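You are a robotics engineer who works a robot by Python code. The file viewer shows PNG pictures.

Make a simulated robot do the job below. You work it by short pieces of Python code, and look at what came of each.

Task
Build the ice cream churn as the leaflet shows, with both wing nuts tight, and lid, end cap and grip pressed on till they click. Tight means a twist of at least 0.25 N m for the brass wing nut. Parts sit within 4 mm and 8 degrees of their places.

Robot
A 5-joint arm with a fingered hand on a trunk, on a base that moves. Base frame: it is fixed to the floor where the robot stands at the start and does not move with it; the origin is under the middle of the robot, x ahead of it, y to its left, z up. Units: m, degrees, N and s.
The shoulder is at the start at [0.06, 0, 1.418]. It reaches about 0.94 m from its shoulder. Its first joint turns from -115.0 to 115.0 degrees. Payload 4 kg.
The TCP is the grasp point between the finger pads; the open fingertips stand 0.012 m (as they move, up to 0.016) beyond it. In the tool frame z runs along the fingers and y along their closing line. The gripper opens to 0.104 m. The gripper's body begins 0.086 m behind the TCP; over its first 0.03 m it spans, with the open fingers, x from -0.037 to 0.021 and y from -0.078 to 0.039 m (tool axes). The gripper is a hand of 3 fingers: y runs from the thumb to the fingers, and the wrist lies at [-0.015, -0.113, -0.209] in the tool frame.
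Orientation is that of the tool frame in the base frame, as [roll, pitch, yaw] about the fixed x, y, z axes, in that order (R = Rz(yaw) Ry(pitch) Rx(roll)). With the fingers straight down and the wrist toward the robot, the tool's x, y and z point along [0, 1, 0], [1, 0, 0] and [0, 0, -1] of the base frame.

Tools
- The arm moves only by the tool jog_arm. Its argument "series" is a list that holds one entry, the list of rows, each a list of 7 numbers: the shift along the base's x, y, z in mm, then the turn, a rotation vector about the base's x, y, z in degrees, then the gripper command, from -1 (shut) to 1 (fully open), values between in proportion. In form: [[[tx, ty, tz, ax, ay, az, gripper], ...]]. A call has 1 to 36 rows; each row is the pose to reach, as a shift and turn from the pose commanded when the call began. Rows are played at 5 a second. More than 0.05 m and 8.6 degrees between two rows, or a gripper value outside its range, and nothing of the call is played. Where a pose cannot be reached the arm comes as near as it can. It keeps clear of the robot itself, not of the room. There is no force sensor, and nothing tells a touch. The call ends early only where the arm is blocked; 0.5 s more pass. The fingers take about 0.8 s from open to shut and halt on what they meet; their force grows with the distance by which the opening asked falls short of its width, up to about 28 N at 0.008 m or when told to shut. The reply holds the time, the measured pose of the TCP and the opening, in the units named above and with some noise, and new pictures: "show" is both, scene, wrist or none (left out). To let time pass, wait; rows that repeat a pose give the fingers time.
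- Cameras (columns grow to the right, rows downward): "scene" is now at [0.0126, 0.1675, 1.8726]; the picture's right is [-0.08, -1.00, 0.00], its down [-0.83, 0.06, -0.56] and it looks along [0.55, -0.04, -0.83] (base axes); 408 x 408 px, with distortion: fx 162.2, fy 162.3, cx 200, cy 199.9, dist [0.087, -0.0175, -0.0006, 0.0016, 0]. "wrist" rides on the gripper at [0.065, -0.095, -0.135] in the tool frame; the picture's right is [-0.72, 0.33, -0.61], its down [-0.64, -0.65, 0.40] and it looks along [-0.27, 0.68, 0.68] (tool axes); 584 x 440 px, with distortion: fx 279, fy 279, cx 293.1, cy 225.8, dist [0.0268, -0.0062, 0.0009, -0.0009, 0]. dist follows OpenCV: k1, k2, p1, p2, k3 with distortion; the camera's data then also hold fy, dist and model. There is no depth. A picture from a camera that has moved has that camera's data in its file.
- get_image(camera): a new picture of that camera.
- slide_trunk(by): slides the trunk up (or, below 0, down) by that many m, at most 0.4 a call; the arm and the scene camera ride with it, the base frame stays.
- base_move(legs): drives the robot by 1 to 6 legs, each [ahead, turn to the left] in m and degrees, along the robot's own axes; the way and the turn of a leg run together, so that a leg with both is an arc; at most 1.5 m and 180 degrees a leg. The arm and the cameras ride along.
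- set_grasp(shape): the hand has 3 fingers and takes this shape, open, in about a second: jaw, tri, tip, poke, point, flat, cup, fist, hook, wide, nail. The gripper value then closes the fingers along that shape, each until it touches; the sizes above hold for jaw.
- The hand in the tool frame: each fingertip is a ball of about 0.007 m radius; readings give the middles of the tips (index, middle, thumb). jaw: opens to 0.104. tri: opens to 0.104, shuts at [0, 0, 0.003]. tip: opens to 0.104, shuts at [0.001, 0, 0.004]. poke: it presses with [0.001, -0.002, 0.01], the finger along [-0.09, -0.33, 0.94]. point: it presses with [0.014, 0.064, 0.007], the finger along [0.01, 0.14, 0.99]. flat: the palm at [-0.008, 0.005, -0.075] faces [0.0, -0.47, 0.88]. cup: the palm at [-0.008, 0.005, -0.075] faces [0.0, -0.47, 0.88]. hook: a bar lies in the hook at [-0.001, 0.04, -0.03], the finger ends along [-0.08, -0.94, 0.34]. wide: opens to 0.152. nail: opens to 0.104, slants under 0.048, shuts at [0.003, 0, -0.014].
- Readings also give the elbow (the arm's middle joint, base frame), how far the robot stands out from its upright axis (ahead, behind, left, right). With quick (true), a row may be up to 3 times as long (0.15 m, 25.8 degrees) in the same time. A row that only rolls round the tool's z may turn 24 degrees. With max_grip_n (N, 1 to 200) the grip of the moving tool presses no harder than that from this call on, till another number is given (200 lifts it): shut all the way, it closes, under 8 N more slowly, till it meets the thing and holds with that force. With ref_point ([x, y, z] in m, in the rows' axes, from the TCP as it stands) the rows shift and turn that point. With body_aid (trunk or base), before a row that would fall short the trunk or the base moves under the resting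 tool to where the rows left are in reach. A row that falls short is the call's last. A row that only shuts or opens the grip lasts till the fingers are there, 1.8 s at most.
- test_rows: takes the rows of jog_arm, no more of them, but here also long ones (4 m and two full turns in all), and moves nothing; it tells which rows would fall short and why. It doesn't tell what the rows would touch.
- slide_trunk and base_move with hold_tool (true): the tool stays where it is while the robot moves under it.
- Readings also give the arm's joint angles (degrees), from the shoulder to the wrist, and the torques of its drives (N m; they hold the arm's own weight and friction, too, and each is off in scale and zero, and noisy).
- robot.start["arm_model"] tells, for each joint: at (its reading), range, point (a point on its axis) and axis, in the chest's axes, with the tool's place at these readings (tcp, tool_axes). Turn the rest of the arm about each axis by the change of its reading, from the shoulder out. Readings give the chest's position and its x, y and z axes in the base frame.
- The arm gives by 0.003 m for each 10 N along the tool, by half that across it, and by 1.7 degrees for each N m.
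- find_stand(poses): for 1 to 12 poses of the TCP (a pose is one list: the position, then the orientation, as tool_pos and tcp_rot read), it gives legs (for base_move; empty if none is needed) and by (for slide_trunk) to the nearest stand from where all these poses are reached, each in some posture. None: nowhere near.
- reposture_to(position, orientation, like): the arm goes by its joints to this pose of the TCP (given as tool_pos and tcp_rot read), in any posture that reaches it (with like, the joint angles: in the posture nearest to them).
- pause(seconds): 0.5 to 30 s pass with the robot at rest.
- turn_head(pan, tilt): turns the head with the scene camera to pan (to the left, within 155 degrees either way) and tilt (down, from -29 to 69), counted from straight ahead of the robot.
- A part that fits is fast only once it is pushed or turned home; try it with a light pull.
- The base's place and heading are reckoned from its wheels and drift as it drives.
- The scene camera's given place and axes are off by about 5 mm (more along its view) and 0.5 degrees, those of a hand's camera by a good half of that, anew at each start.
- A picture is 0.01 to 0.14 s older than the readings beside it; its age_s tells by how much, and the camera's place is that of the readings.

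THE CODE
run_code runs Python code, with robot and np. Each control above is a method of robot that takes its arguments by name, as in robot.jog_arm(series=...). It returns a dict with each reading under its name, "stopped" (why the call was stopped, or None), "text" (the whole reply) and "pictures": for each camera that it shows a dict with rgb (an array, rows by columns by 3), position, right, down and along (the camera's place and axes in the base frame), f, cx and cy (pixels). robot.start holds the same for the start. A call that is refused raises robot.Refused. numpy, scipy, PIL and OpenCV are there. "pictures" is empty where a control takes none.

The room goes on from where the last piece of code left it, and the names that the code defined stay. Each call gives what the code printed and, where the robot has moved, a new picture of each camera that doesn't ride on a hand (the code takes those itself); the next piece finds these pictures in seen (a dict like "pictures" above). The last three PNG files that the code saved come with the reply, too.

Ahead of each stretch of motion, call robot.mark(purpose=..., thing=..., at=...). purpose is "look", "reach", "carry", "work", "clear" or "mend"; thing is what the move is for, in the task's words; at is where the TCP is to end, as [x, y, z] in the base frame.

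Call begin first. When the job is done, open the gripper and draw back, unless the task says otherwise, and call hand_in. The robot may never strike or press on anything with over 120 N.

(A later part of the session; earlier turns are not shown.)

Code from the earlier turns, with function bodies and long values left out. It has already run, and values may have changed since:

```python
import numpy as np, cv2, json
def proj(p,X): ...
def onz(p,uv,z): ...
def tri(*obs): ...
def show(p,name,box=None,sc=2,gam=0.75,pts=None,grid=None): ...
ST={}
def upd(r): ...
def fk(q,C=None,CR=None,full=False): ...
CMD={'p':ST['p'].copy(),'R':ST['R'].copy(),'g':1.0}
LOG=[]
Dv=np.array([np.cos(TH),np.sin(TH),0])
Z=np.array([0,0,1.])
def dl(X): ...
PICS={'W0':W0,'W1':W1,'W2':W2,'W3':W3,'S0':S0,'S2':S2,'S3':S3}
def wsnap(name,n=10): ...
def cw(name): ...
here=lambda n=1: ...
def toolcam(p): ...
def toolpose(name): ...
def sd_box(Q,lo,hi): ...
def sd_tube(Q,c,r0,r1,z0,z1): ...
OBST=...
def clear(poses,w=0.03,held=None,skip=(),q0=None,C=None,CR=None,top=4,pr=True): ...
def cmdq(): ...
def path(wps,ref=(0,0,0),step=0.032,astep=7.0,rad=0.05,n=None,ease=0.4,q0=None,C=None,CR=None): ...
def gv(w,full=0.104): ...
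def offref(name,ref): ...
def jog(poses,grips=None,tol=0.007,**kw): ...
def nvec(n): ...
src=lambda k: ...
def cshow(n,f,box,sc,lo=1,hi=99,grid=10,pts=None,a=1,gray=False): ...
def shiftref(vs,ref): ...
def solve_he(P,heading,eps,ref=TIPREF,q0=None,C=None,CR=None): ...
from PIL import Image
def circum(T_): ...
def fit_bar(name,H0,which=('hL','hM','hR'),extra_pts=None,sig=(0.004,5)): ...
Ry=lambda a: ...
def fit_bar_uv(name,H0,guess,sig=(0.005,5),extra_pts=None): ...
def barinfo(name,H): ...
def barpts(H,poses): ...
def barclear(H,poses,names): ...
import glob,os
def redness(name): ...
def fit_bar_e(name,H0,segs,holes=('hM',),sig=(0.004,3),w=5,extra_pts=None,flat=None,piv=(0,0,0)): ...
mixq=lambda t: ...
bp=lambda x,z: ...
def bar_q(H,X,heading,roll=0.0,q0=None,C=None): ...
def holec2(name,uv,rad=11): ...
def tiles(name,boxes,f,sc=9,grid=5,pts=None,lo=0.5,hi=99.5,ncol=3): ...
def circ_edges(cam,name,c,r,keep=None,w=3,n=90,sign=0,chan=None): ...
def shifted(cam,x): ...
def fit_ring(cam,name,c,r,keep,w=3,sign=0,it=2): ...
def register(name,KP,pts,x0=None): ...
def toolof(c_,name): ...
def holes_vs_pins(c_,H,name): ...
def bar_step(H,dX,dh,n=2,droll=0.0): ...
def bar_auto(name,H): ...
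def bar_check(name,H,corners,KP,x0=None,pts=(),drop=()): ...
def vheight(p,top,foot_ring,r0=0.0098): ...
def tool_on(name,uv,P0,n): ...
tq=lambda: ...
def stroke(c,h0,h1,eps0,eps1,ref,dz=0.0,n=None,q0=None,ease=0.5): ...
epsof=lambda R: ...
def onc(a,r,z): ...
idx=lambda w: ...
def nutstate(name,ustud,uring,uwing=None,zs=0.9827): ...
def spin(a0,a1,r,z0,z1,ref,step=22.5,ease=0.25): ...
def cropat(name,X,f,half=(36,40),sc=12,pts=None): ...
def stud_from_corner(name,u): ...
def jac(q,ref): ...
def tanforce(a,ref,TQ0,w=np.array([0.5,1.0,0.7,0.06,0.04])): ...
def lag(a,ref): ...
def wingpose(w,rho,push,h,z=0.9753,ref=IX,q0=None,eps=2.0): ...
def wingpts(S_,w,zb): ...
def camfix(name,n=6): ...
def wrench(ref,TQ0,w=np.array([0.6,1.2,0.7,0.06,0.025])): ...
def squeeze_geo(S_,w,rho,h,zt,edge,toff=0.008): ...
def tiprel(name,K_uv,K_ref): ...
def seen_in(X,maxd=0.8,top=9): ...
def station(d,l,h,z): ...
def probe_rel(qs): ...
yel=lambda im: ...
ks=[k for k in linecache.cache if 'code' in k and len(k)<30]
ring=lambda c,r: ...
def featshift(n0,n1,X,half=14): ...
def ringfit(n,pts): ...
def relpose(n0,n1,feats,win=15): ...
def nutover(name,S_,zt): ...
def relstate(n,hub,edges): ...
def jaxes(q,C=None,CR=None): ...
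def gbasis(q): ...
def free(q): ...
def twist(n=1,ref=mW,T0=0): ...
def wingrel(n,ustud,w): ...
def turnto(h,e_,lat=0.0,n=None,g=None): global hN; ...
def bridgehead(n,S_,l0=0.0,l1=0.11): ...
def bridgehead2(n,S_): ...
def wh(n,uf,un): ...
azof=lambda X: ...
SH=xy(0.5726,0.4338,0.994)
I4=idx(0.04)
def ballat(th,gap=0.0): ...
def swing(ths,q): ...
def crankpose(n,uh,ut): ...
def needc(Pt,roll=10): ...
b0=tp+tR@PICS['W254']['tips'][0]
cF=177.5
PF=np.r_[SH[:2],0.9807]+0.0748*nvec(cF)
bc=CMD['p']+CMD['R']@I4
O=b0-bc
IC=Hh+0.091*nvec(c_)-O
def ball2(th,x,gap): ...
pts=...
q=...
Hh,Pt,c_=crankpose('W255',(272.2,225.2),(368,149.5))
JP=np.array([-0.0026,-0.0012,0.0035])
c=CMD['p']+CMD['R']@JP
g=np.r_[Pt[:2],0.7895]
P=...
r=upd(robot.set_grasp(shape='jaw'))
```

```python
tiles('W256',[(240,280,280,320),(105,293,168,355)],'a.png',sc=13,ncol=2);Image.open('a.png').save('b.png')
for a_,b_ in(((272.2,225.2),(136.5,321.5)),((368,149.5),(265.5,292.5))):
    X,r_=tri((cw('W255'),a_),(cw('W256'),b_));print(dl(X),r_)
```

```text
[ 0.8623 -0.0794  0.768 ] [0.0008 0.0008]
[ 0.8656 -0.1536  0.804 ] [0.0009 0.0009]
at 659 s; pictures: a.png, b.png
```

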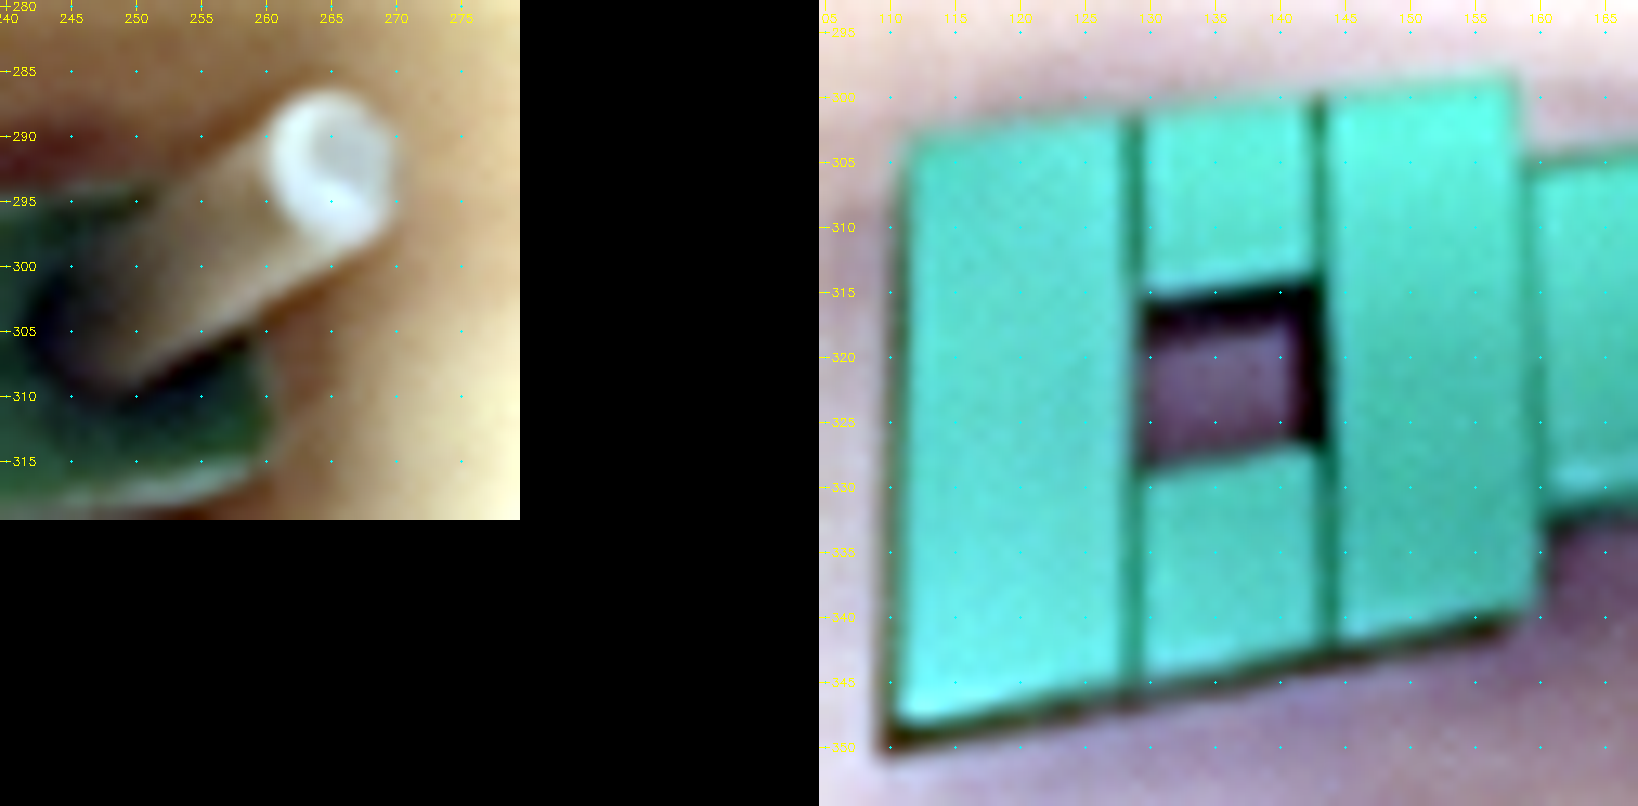

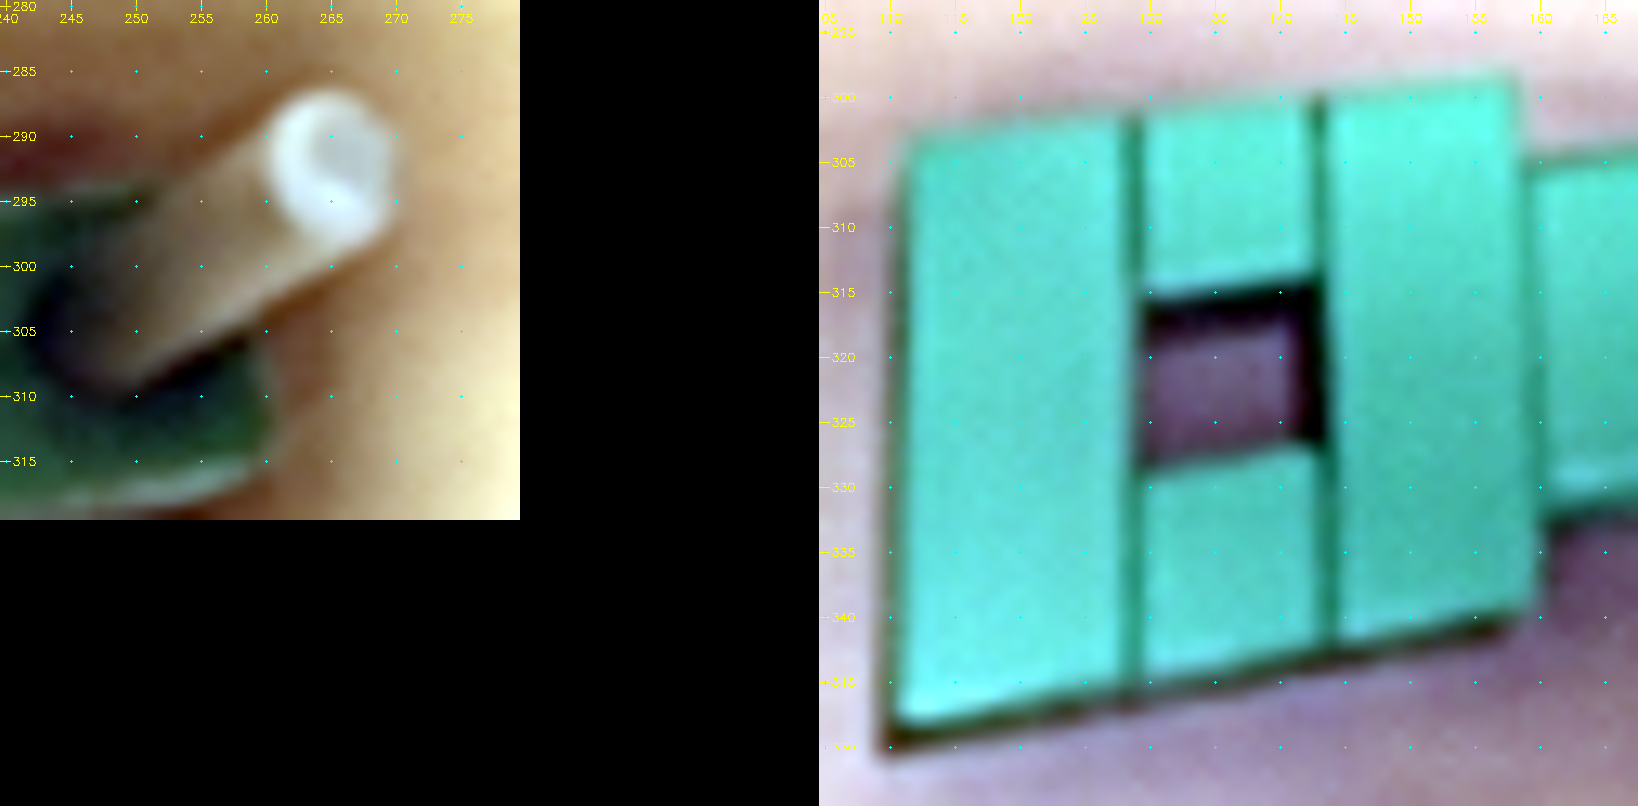

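```python
p=cw('W256');Pt=onz(p,(266,291.5),0.804);Pb=onz(p,(248.3,303.7),0.770);Hh=onz(p,(136.3,321.5),0.770);v=dl(Pb)-dl(Hh);print(dl(Pt),dl(Pb),dl(Hh),np.hypot(*v[:2]),np.degrees(np.arctan2(v[1],v[0])))
O=offref('W256',JP);print(O)
g=np.r_[((Pt+Pb)/2)[:2],0.7845]-O
P=path([(g+[0,0,0.03],37,11),(g,37,11)],ref=JP,rad=0.005,n=7,ease=0.8)
jog(P,[gv(0.06),gv(0.034)]+[gv(0.024)]*3+[gv(0.018)]*2);print(ST['fingertips'])
W=wsnap('W257',10)
cshow('W257','a.png',(230,230,330,330),10,lo=0.3,hi=97,grid=5)
```

```text
[ 0.8657 -0.1532  0.804 ] [ 0.8663 -0.1552  0.77  ] [ 0.8615 -0.0783  0.77  ] 0.07701014901991277 -86.42197599260946
[-0.0005  0.0004 -0.    ]
t 662.6 dl [ 0.8681 -0.1531  0.7872] err [-0.7  0.5 -1.1] [0.1 0.  0. ] w 0.0182 q [ 13.   84.6  69.4 -11.   11. ] tq [  0.47 -19.84  -4.98  -0.67  -0.06] zc 1.3029
[[0.0063, 0.0103, 0.0035], [-0.0109, 0.0144, 0.0035], [0.0009, -0.0114, 0.0001]]
W257 vs cmd: read [-0.7  0.5 -1.1] [0.07 0.05 0.03] cam [ 1.5  0.3 -0.1] [-0.09 -0.08  0.15] fk [ 0.2  1.4 -0.1] [ 0.  -0.   0.1]
at 663 s; pictures: scene, a.png
```

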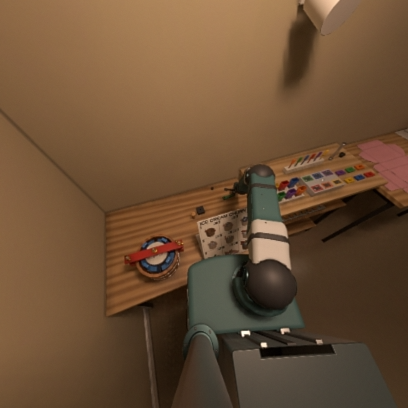

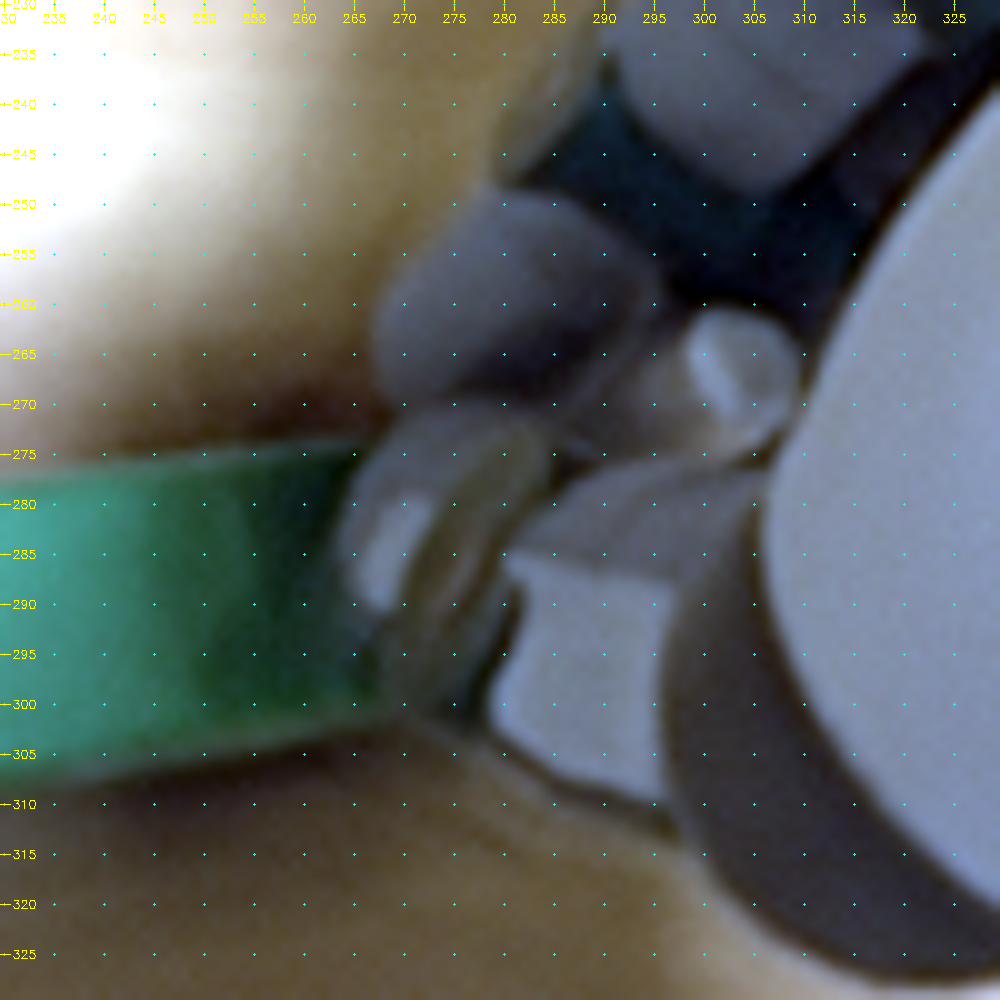

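```python
p=cw('W257');tp,tR=toolpose('W257')
Pt2=onz(p,(304.3,266),0.804);print(dl(Pt2),'in tool',((Pt2-tp)@tR).round(4));a=tR.T@Z;x=(Pt2-tp)@tR;print('axis at tips',(x+a*((0.003-x[2])/a[2])).round(4),circum(PICS['W257']['tips']))
show(PICS['W257'],'w.png',(80,220,340,380),sc=5,gam=0.7,grid=10,pts=proj(p,np.array([Hh,Pt,Pb])))
print(LOG[-1][:300])
```

```text
[ 0.8713 -0.1601  0.804 ] in tool [-0.0035  0.005  -0.0163]
axis at tips [-0.0057  0.0051  0.003 ] (array([-0.0049,  0.0016]), np.float64(0.014185897174601213))
clock: 662.6
tool_pos: [0.8021, -0.3656, 0.7872]
tcp_rot: [-179.4, -6.6, 39.0]
width: 0.0182
shape: jaw
fingertips: [[0.0063, 0.0103, 0.0035], [-0.0109, 0.0144, 0.0035], [0.0009, -0.0114, 0.0001]]
joint angles: [13.0, 84.6, 0.0, 69.4, 0.0, -11.0, 11.0]
joint torques: [0.47, -19.84, 0.63, -4.98, 0.01
at 663 s; pictures: w.png
```

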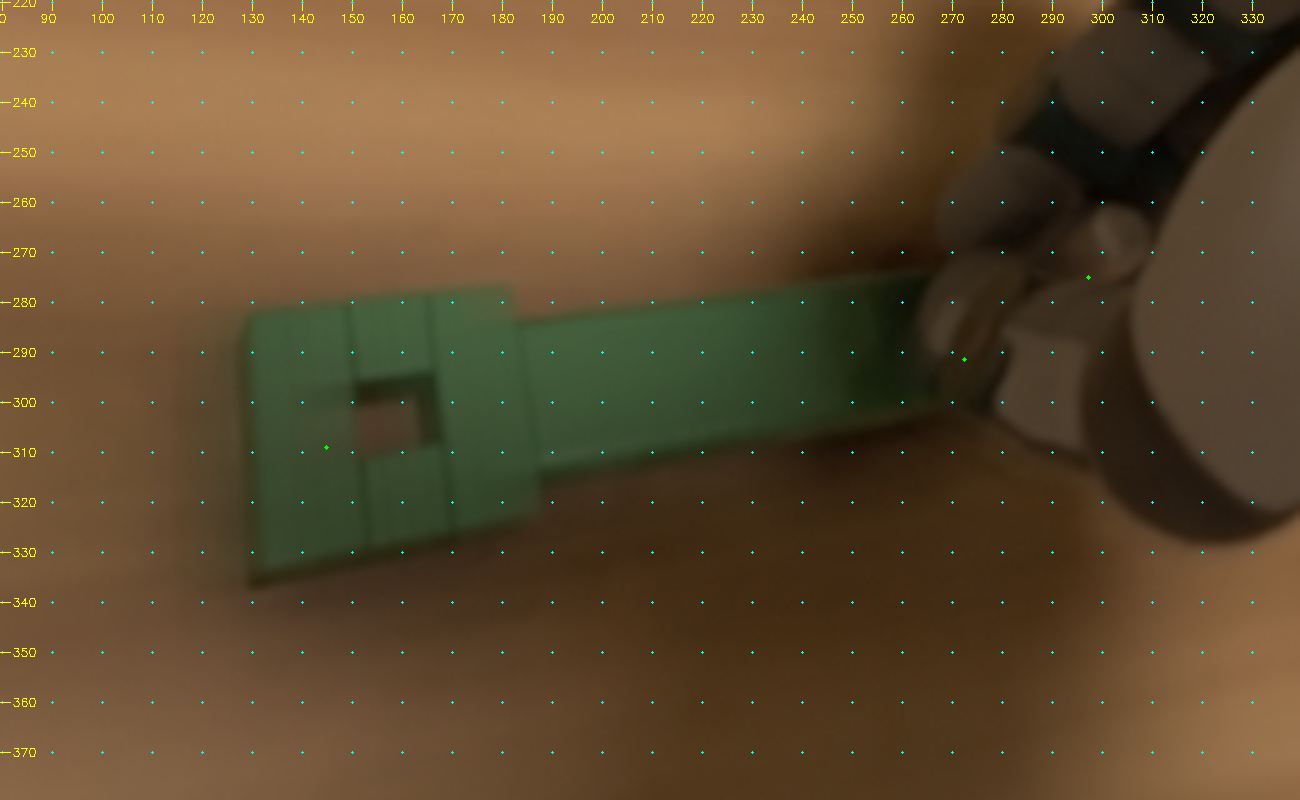

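```python
r=upd(robot.pause(seconds=0.5));LOG.append(r['text']);print(ST['clock'],ST['width'],ST['fingertips'],tq()-free(ST['q']))
W=wsnap('W258',8)
show(PICS['W258'],'w.png',(80,220,340,380),sc=5,gam=0.6,grid=10)
cshow('W258','a.png',(250,240,330,320),12,lo=0.3,hi=90,grid=5)
```

```text
663.2 0.0163 [[0.0064, 0.0158, 0.0047], [-0.0108, 0.0158, 0.0042], [0.0001, -0.0179, 0.0029]] [ 0.0404  0.0073  0.0332  0.0222 -0.0036]
W258 vs cmd: read [-0.6  0.4 -1.3] [-0.01 -0.02  0.02] cam [ 1.6  0.1 -0.1] [-0.1  -0.09  0.15] fk [ 0.2  1.4 -0.1] [ 0.  -0.   0.1]
at 663 s; pictures: scene, w.png, a.png
```

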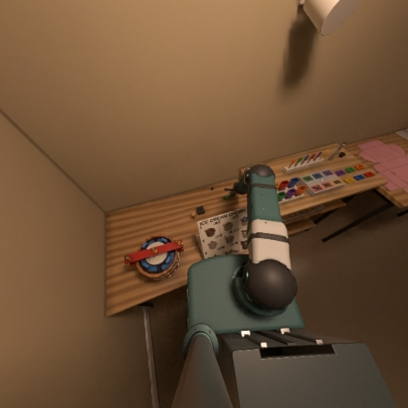

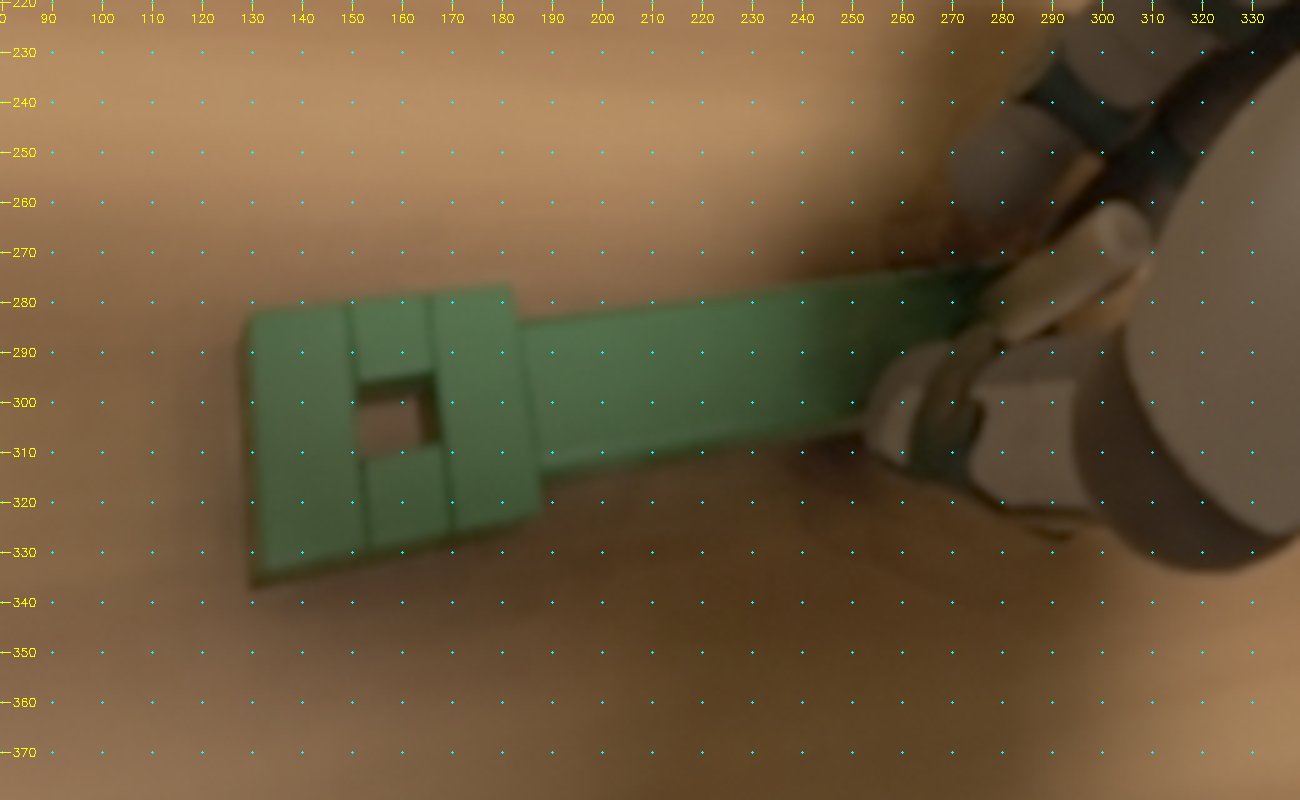

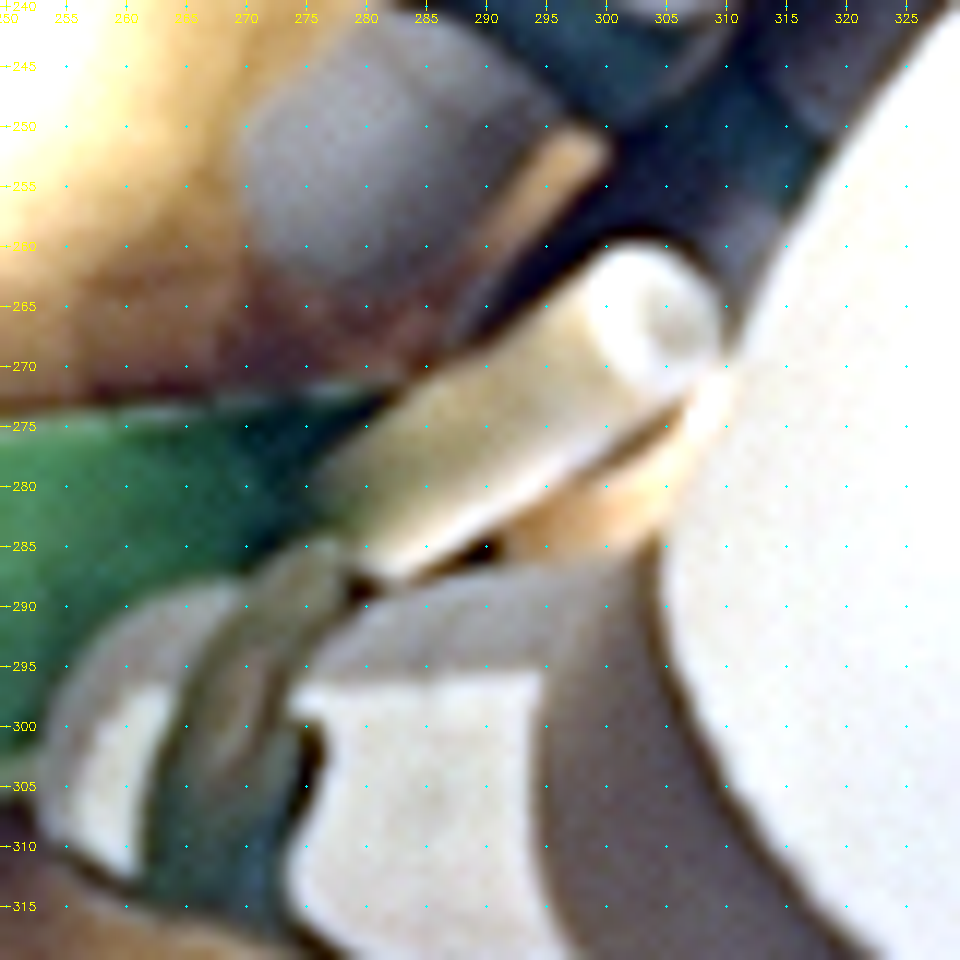

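```python
p=cw('W258');tp,tR=toolpose('W258')
Pt2=onz(p,(305.3,265.7),0.804);Pb2=onz(p,(280.5,282),0.770);Hh2=onz(p,(159,302.3),0.770);v=dl(Pt2)-dl(Hh2);print(dl(Pt2),dl(Pb2),dl(Hh2),np.hypot(*v[:2]),np.degrees(np.arctan2(v[1],v[0])),needc(Pt2,11))
a=tR.T@Z;x=((Pt2+Pb2)/2-tp)@tR;x=x+a*((0.0035-x[2])/a[2]);print(x)
dv=tR@(x-JP);dv[2]=0;print(dl(dv))
P=shiftref([dv*0.6,dv],JP)
jog(P+P[-1:],gv(0.018))
jog(here(1),-1.0,max_grip_n=7);print(ST['fingertips'])
W=wsnap('W259',8)
show(PICS['W259'],'w.png',(80,220,340,380),sc=5,gam=0.6,grid=10)
```

```text
[ 0.8716 -0.161   0.804 ] [ 0.8727 -0.1631  0.77  ] [ 0.8644 -0.085   0.77  ] 0.07625423709740549 -84.64644896338328 -88.96726101880314
[-0.0068  0.0068  0.0035]
[ 0.004  -0.0081  0.    ]
t 664.3 dl [ 0.8744 -0.1607  0.7887] err [1.6 0.5 0.4] [-0.  -0.   0.1] w 0.0173 q [13.5 85.4 67.1 -9.5 11. ] tq [  0.23 -19.44  -5.49  -0.55  -0.05] zc 1.3029
t 665.4 dl [ 0.8743 -0.1606  0.7884] err [1.5 0.6 0.1] [0.1 0.  0.1] w 0.0 q [13.5 85.4 67.1 -9.5 11. ] tq [  0.5  -19.67  -5.62  -0.66  -0.05] zc 1.3029
[[0.005, 0.0057, 0.0043], [-0.0116, 0.006, 0.0037], [-0.0005, -0.0083, 0.0039]]
W259 vs cmd: read [1.5 0.6 0.1] [0.07 0.05 0.1 ] cam [ 0.7  0.4 -0.2] [-0.08  0.    0.16] fk [0.4 0.8 0.2] [ 0.   -0.    0.07]
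at 665 s; pictures: scene, w.png
```

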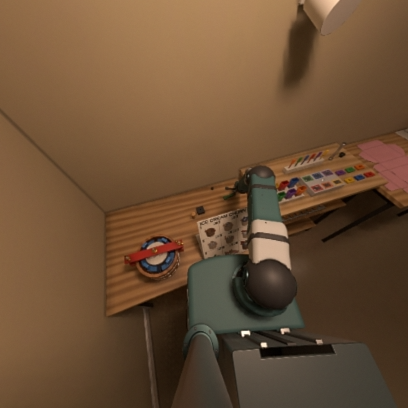

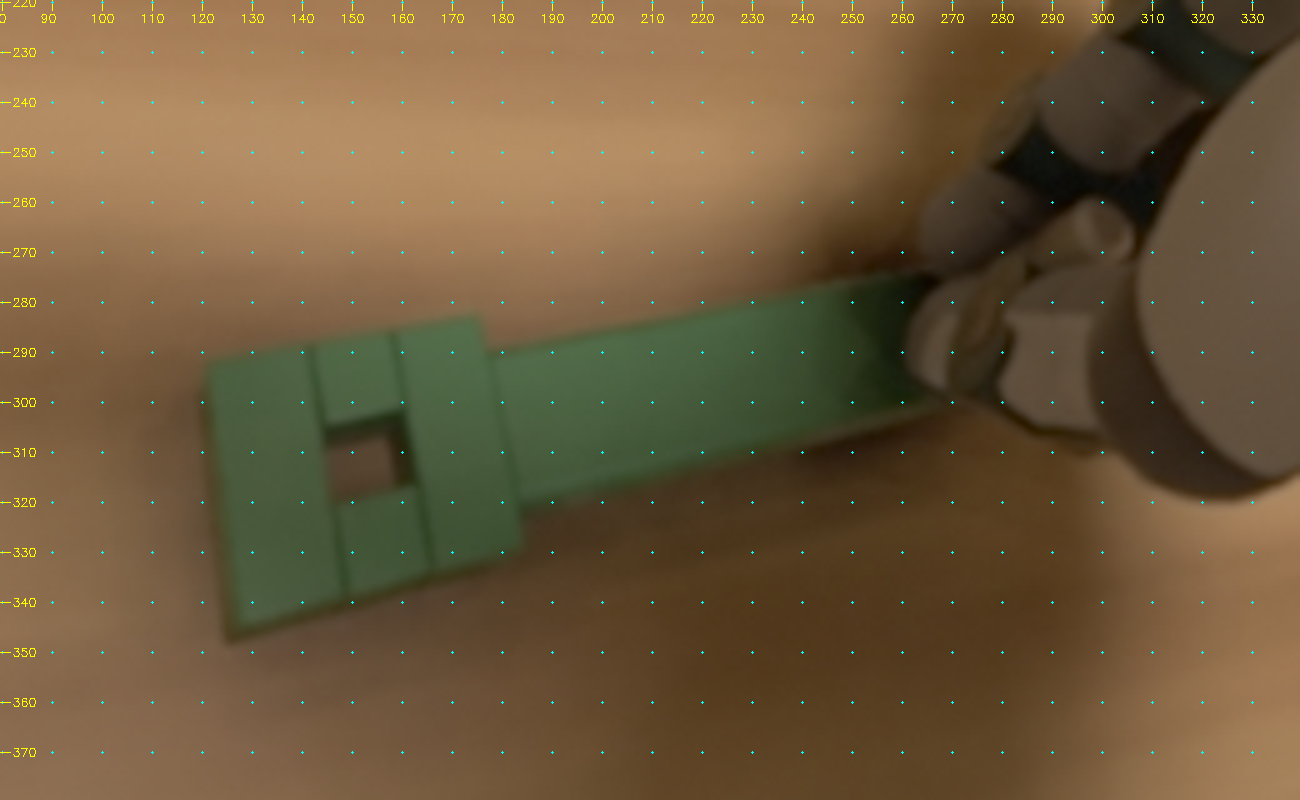

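```python
p=cw('W259');tp,tR=toolpose('W259')
Pt2=onz(p,(301.3,264.7),0.804);Hh2=onz(p,(153.3,310.5),0.770);v=dl(Pt2)-dl(Hh2);print(dl(Pt2),dl(Hh2),np.hypot(*v[:2]),np.degrees(np.arctan2(v[1],v[0])),needc(Pt2,11))
a=tR.T@Z;x=(Pt2-tp)@tR;print(x+a*((0.0035-x[2])/a[2]),circum(PICS['W259']['tips']))
for n,us in(('W256',[(111,303),(158,298.3),(110.5,348.5),(159.5,339.5)]),('W258',[(129.5,282),(182,276.5),(132,334),(188,321.7)]),('W259',[(121.3,291.7),(175.5,282.5),(127,345),(184.3,329)])):
    X=[dl(onz(cw(n),u,0.770)) for u in us];print(n,[np.degrees(np.arctan2(*(X[i+1]-X[i])[1::-1])).round(1) for i in(0,2)],[(np.linalg.norm(X[i]-X[j])*1e3).round(1) for i,j in((0,1),(2,3),(0,2),(1,3))])
cshow('W259','a.png',(250,240,330,320),12,lo=0.3,hi=90,grid=5)
```

```text
[ 0.8752 -0.1661  0.804 ] [ 0.864  -0.0904  0.77  ] 0.07659528789562595 -81.54889804268278 -89.21455629969148
[-0.0035  0.0045  0.0035] (array([-0.0034,  0.0009]), np.float64(0.009657681348266793))
W256 [np.float64(-87.8), np.float64(-87.6)] [np.float64(26.1), np.float64(25.6), np.float64(26.3), np.float64(26.2)]
W258 [np.float64(-85.1), np.float64(-84.1)] [np.float64(26.1), np.float64(26.3), np.float64(26.3), np.float64(25.8)]
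W259 [np.float64(-82.2), np.float64(-82.0)] [np.float64(26.0), np.float64(26.3), np.float64(26.2), np.float64(26.1)]
at 665 s; pictures: a.png
```

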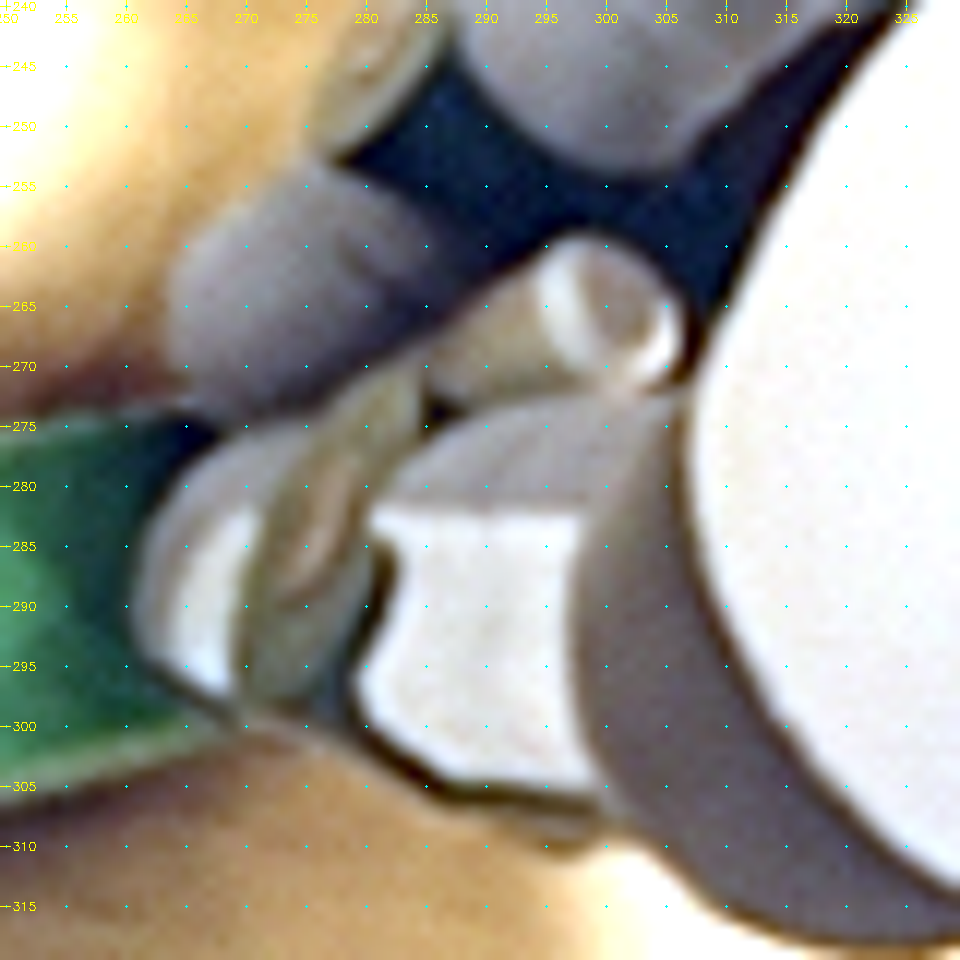

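```python
def headpose(n,us,z=0.770):
    X=[dl(onz(cw(n),u,z)) for u in us];c_=np.mean([np.degrees(np.arctan2(*(X[i+1]-X[i])[1::-1])) for i in(0,2)]);print(n,'centre',np.mean(X,0).round(4),'heading %.1f'%c_,[float((np.linalg.norm(X[i]-X[j])*1e3).round(1)) for i,j in((0,1),(2,3),(0,2),(1,3))]);return c_
print(proj(toolcam(PICS['W259']),PICS['W259']['tips']).round(1))
dv=0.0105*nvec(185)
jog(shiftref([dv*0.2,dv*0.55,dv*0.85,dv],JP),-1.0);print(ST['fingertips'])
W=wsnap('W260',8)
show(PICS['W260'],'w.png',(80,220,340,380),sc=5,gam=0.6,grid=10)
```

```text
[[275.2 267.2]
 [294.2 281.2]
 [274.  289.2]]
t 666.6 dl [ 0.8628 -0.1615  0.7867] err [ 0.6  0.9 -1.6] [-0.  -0.   0.1] w 0.0 q [ 14.   84.6  69.6 -11.2  11. ] tq [  0.74 -19.98  -4.85  -0.59  -0.06] zc 1.3029
[[0.0056, 0.0036, 0.0025], [-0.0116, 0.006, 0.0037], [0.0008, -0.0074, 0.0031]]
W260 vs cmd: read [ 0.6  0.9 -1.6] [-0.01 -0.02  0.1 ] cam [ 1.3 -0.4 -0.4] [-0.1   0.02  0.2 ] fk [ 0.7  0.8 -0.7] [ 0.   -0.    0.08]
at 667 s; pictures: scene, w.png
```

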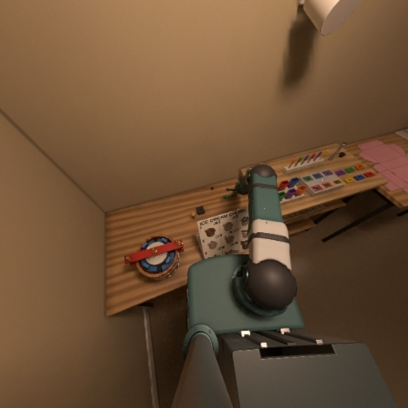

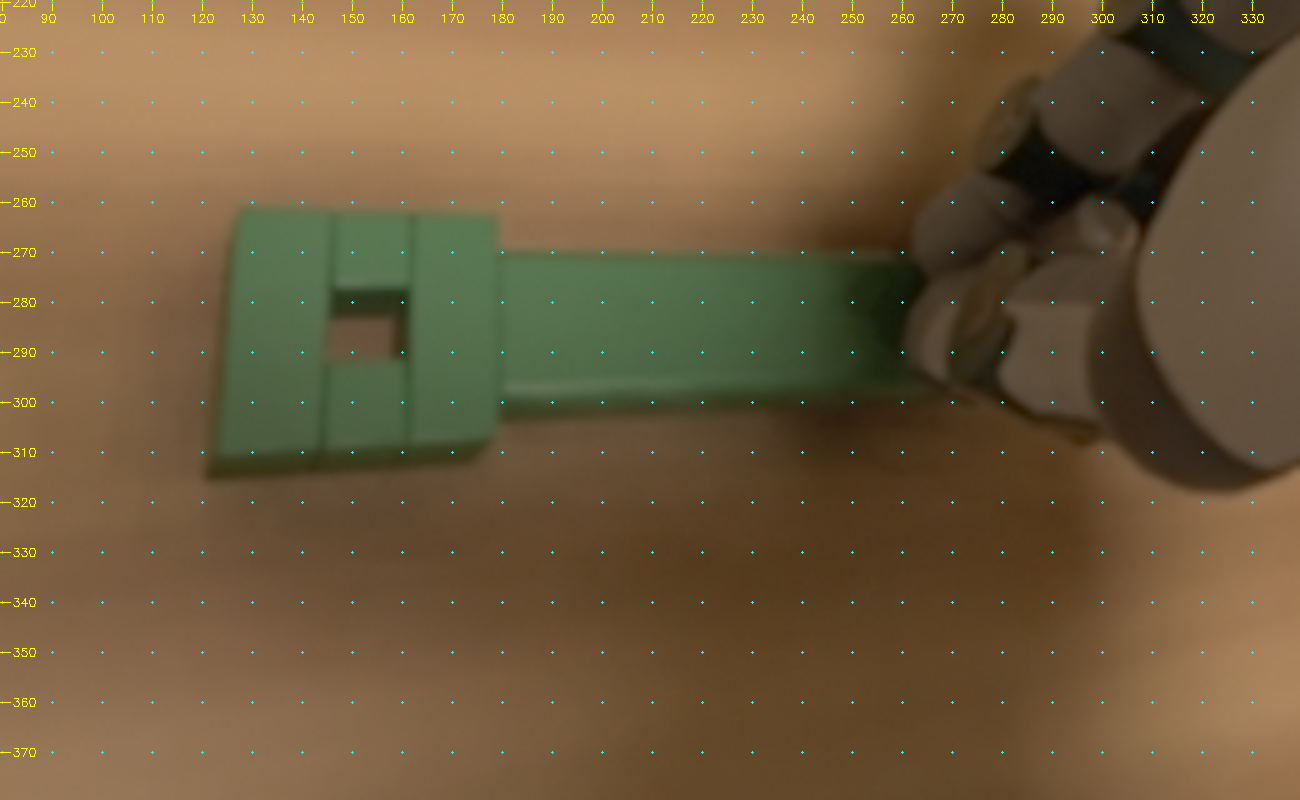

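```python
headpose('W260',[(127.3,261),(179,262.7),(123,311),(179,307.3)])
p=cw('W260');tp,tR=toolpose('W260');Pt2=onz(p,(301.3,264.7),0.804);a=tR.T@Z;x=(Pt2-tp)@tR;print(dl(Pt2),x+a*((0.0035-x[2])/a[2]),needc(Pt2,11))
T=[]
for n in('W259','W260'): cshow(n,'t1.png',(255,240,320,310),13,lo=0.3,hi=90,grid=5,pts=proj(toolcam(PICS[n]),PICS[n]['tips']));T.append(np.array(Image.open('t1.png')))
os.remove('t1.png');Image.fromarray(np.hstack(T)).save('a.png')
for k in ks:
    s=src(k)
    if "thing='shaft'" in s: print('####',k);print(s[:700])
```

```text
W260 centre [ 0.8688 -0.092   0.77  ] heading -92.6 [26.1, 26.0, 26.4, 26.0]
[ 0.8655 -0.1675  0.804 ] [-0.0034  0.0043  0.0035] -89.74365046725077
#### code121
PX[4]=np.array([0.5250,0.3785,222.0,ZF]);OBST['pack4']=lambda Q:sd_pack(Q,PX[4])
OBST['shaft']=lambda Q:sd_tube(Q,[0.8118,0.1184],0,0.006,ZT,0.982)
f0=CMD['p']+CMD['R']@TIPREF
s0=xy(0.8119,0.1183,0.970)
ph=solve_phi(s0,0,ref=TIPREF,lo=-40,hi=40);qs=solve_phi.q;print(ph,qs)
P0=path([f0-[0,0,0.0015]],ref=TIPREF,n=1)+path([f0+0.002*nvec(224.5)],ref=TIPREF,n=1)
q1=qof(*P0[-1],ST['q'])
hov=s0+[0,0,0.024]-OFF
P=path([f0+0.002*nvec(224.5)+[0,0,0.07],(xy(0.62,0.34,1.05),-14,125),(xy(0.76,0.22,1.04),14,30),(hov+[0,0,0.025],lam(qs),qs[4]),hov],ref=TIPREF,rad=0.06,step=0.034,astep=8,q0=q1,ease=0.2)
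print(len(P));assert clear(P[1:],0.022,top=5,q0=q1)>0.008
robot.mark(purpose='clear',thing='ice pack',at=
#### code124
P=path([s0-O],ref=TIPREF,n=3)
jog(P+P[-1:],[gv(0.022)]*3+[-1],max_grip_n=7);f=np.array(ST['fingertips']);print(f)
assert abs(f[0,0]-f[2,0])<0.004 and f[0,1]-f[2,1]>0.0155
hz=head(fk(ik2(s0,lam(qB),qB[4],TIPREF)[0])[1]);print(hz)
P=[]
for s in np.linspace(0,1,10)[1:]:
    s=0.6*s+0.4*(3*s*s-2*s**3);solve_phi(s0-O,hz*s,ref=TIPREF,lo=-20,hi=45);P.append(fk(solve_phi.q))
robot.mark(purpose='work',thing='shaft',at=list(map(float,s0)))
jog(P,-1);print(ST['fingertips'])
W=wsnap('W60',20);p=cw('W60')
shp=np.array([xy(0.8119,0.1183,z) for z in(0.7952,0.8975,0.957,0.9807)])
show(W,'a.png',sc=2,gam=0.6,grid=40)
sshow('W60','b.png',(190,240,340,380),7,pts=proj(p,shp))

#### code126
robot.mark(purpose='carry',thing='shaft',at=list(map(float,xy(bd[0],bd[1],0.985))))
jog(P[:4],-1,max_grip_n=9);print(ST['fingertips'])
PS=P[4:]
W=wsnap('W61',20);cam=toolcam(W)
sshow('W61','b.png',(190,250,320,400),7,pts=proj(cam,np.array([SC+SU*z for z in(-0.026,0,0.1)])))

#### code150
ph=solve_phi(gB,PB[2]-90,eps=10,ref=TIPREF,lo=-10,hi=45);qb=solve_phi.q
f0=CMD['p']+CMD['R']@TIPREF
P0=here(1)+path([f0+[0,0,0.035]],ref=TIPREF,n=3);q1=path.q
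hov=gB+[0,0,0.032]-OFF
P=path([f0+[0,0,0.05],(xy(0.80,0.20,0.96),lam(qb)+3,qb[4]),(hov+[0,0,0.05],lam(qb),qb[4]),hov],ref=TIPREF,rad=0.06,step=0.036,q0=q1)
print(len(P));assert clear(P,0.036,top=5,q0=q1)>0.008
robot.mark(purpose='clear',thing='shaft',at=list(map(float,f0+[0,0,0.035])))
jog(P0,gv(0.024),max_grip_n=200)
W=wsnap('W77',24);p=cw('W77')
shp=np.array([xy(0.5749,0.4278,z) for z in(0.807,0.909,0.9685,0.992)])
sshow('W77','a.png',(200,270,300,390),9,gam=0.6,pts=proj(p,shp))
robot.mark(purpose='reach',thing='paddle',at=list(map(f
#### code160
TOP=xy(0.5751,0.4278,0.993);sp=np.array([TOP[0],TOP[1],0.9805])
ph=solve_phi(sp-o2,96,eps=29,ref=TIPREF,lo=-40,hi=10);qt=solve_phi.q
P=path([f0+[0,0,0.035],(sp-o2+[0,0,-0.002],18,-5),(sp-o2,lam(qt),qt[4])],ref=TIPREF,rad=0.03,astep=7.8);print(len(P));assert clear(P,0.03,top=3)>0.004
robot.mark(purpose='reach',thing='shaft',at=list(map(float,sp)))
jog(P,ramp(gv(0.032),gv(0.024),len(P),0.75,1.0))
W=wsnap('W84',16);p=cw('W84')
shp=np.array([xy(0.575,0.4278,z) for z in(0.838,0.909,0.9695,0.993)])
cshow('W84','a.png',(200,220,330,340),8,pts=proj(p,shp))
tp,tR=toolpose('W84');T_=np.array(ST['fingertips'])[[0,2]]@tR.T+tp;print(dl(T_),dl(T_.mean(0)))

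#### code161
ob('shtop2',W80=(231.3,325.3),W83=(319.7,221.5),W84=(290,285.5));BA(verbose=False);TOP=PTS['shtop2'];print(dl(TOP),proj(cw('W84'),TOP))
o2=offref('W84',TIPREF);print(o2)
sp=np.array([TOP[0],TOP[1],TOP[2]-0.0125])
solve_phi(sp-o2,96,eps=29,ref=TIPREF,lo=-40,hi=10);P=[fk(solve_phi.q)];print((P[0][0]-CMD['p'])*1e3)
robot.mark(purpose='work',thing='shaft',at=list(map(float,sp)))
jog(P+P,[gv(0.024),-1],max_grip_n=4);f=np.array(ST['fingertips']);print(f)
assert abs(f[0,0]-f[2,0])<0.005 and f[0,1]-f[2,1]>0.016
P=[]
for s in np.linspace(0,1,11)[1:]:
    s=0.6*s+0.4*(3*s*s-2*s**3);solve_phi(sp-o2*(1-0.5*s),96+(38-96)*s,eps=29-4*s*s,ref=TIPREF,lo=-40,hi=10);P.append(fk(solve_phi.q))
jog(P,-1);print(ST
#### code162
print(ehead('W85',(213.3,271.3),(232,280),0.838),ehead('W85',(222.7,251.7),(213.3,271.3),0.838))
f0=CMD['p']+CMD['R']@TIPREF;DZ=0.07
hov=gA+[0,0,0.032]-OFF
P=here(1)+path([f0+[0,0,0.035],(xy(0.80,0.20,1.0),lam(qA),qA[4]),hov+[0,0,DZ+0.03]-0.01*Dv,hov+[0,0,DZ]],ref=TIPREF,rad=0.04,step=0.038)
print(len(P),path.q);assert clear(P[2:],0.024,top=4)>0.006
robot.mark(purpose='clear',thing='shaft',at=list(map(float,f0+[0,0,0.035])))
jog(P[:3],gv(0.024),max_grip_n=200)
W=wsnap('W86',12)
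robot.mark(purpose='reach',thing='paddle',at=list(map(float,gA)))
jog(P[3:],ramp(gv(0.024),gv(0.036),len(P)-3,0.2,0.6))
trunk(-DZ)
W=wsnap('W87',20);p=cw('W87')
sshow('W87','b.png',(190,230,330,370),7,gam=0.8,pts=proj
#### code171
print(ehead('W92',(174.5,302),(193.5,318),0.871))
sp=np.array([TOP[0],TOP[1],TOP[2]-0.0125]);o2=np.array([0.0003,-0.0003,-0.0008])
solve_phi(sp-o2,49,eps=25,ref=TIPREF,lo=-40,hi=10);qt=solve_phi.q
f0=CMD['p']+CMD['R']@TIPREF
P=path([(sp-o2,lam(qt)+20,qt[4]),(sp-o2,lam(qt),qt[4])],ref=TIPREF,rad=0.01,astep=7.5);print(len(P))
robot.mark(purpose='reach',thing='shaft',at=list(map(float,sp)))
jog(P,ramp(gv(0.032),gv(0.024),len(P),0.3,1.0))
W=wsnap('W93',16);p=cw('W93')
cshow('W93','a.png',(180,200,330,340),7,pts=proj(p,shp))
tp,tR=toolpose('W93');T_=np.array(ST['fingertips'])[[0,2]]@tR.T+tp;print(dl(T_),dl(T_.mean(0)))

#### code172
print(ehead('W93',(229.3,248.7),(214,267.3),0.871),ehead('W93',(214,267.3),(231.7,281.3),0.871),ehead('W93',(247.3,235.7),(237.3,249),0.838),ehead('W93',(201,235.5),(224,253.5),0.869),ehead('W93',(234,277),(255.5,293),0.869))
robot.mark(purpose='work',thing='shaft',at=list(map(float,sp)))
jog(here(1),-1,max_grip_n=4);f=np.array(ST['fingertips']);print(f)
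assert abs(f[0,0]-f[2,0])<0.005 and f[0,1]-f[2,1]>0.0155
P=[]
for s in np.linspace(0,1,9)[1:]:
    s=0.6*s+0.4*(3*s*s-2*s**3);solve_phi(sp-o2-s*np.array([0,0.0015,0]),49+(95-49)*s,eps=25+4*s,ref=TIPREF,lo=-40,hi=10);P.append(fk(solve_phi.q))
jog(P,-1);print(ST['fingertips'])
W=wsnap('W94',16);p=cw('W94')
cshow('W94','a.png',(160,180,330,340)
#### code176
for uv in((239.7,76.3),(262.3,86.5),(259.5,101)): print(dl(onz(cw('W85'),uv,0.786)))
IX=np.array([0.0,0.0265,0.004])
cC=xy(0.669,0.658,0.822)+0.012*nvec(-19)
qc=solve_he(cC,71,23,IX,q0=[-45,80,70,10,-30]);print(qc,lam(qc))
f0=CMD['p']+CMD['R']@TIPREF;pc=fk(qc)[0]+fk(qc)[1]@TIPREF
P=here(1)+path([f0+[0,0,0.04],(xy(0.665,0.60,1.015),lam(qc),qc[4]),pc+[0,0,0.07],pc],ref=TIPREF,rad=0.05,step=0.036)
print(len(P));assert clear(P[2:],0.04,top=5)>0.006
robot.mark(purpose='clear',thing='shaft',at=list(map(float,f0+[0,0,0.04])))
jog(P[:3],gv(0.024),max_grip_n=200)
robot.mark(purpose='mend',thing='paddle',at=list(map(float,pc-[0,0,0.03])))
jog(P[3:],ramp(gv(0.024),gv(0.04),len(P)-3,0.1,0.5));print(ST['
at 667 s; pictures: a.png
```

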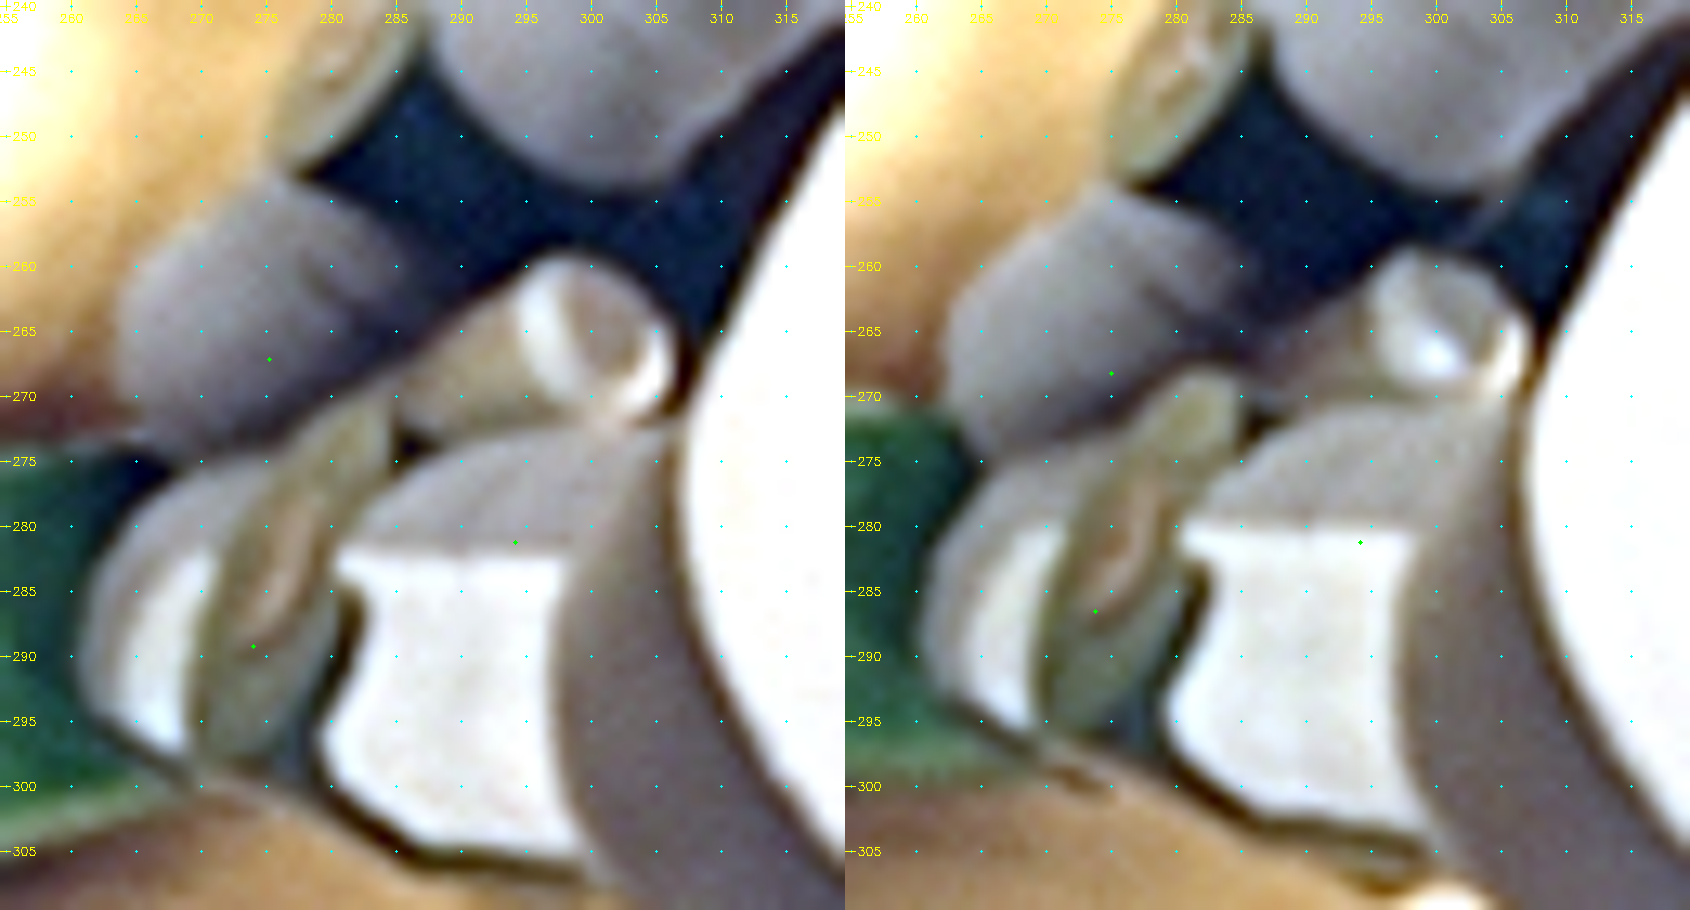

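```python
robot.mark(purpose='carry',thing='crank',at=[float(v) for v in PF+[0,0,0.018]])
jog(shiftref([[0,0,0.002],[0,0,0.006],[0,0,0.010]],JP),-1.0);print(ST['fingertips'])
W=wsnap('W261',6)
show(PICS['W261'],'w.png',(80,220,340,380),sc=5,gam=0.6,grid=10)
```

```text
t 667.6 dl [ 0.8629 -0.1623  0.7971] err [ 0.5  0.1 -1.2] [-0.1  0.2  0. ] w 0.0 q [ 14.1  82.8  71.6 -11.3  10.9] tq [  0.42 -20.07  -5.66  -0.58  -0.04] zc 1.3029
[[0.0056, 0.0036, 0.0025], [-0.0116, 0.006, 0.0037], [0.0008, -0.0061, 0.0027]]
W261 vs cmd: read [ 0.5  0.1 -1.2] [-0.05  0.2   0.02] cam [ 0.7 -0.9 -0.6] [-0.15 -0.03  0.25] fk [-1.2  0.9 -0.9] [0.03 0.11 0.07]
at 668 s; pictures: scene, w.png
```

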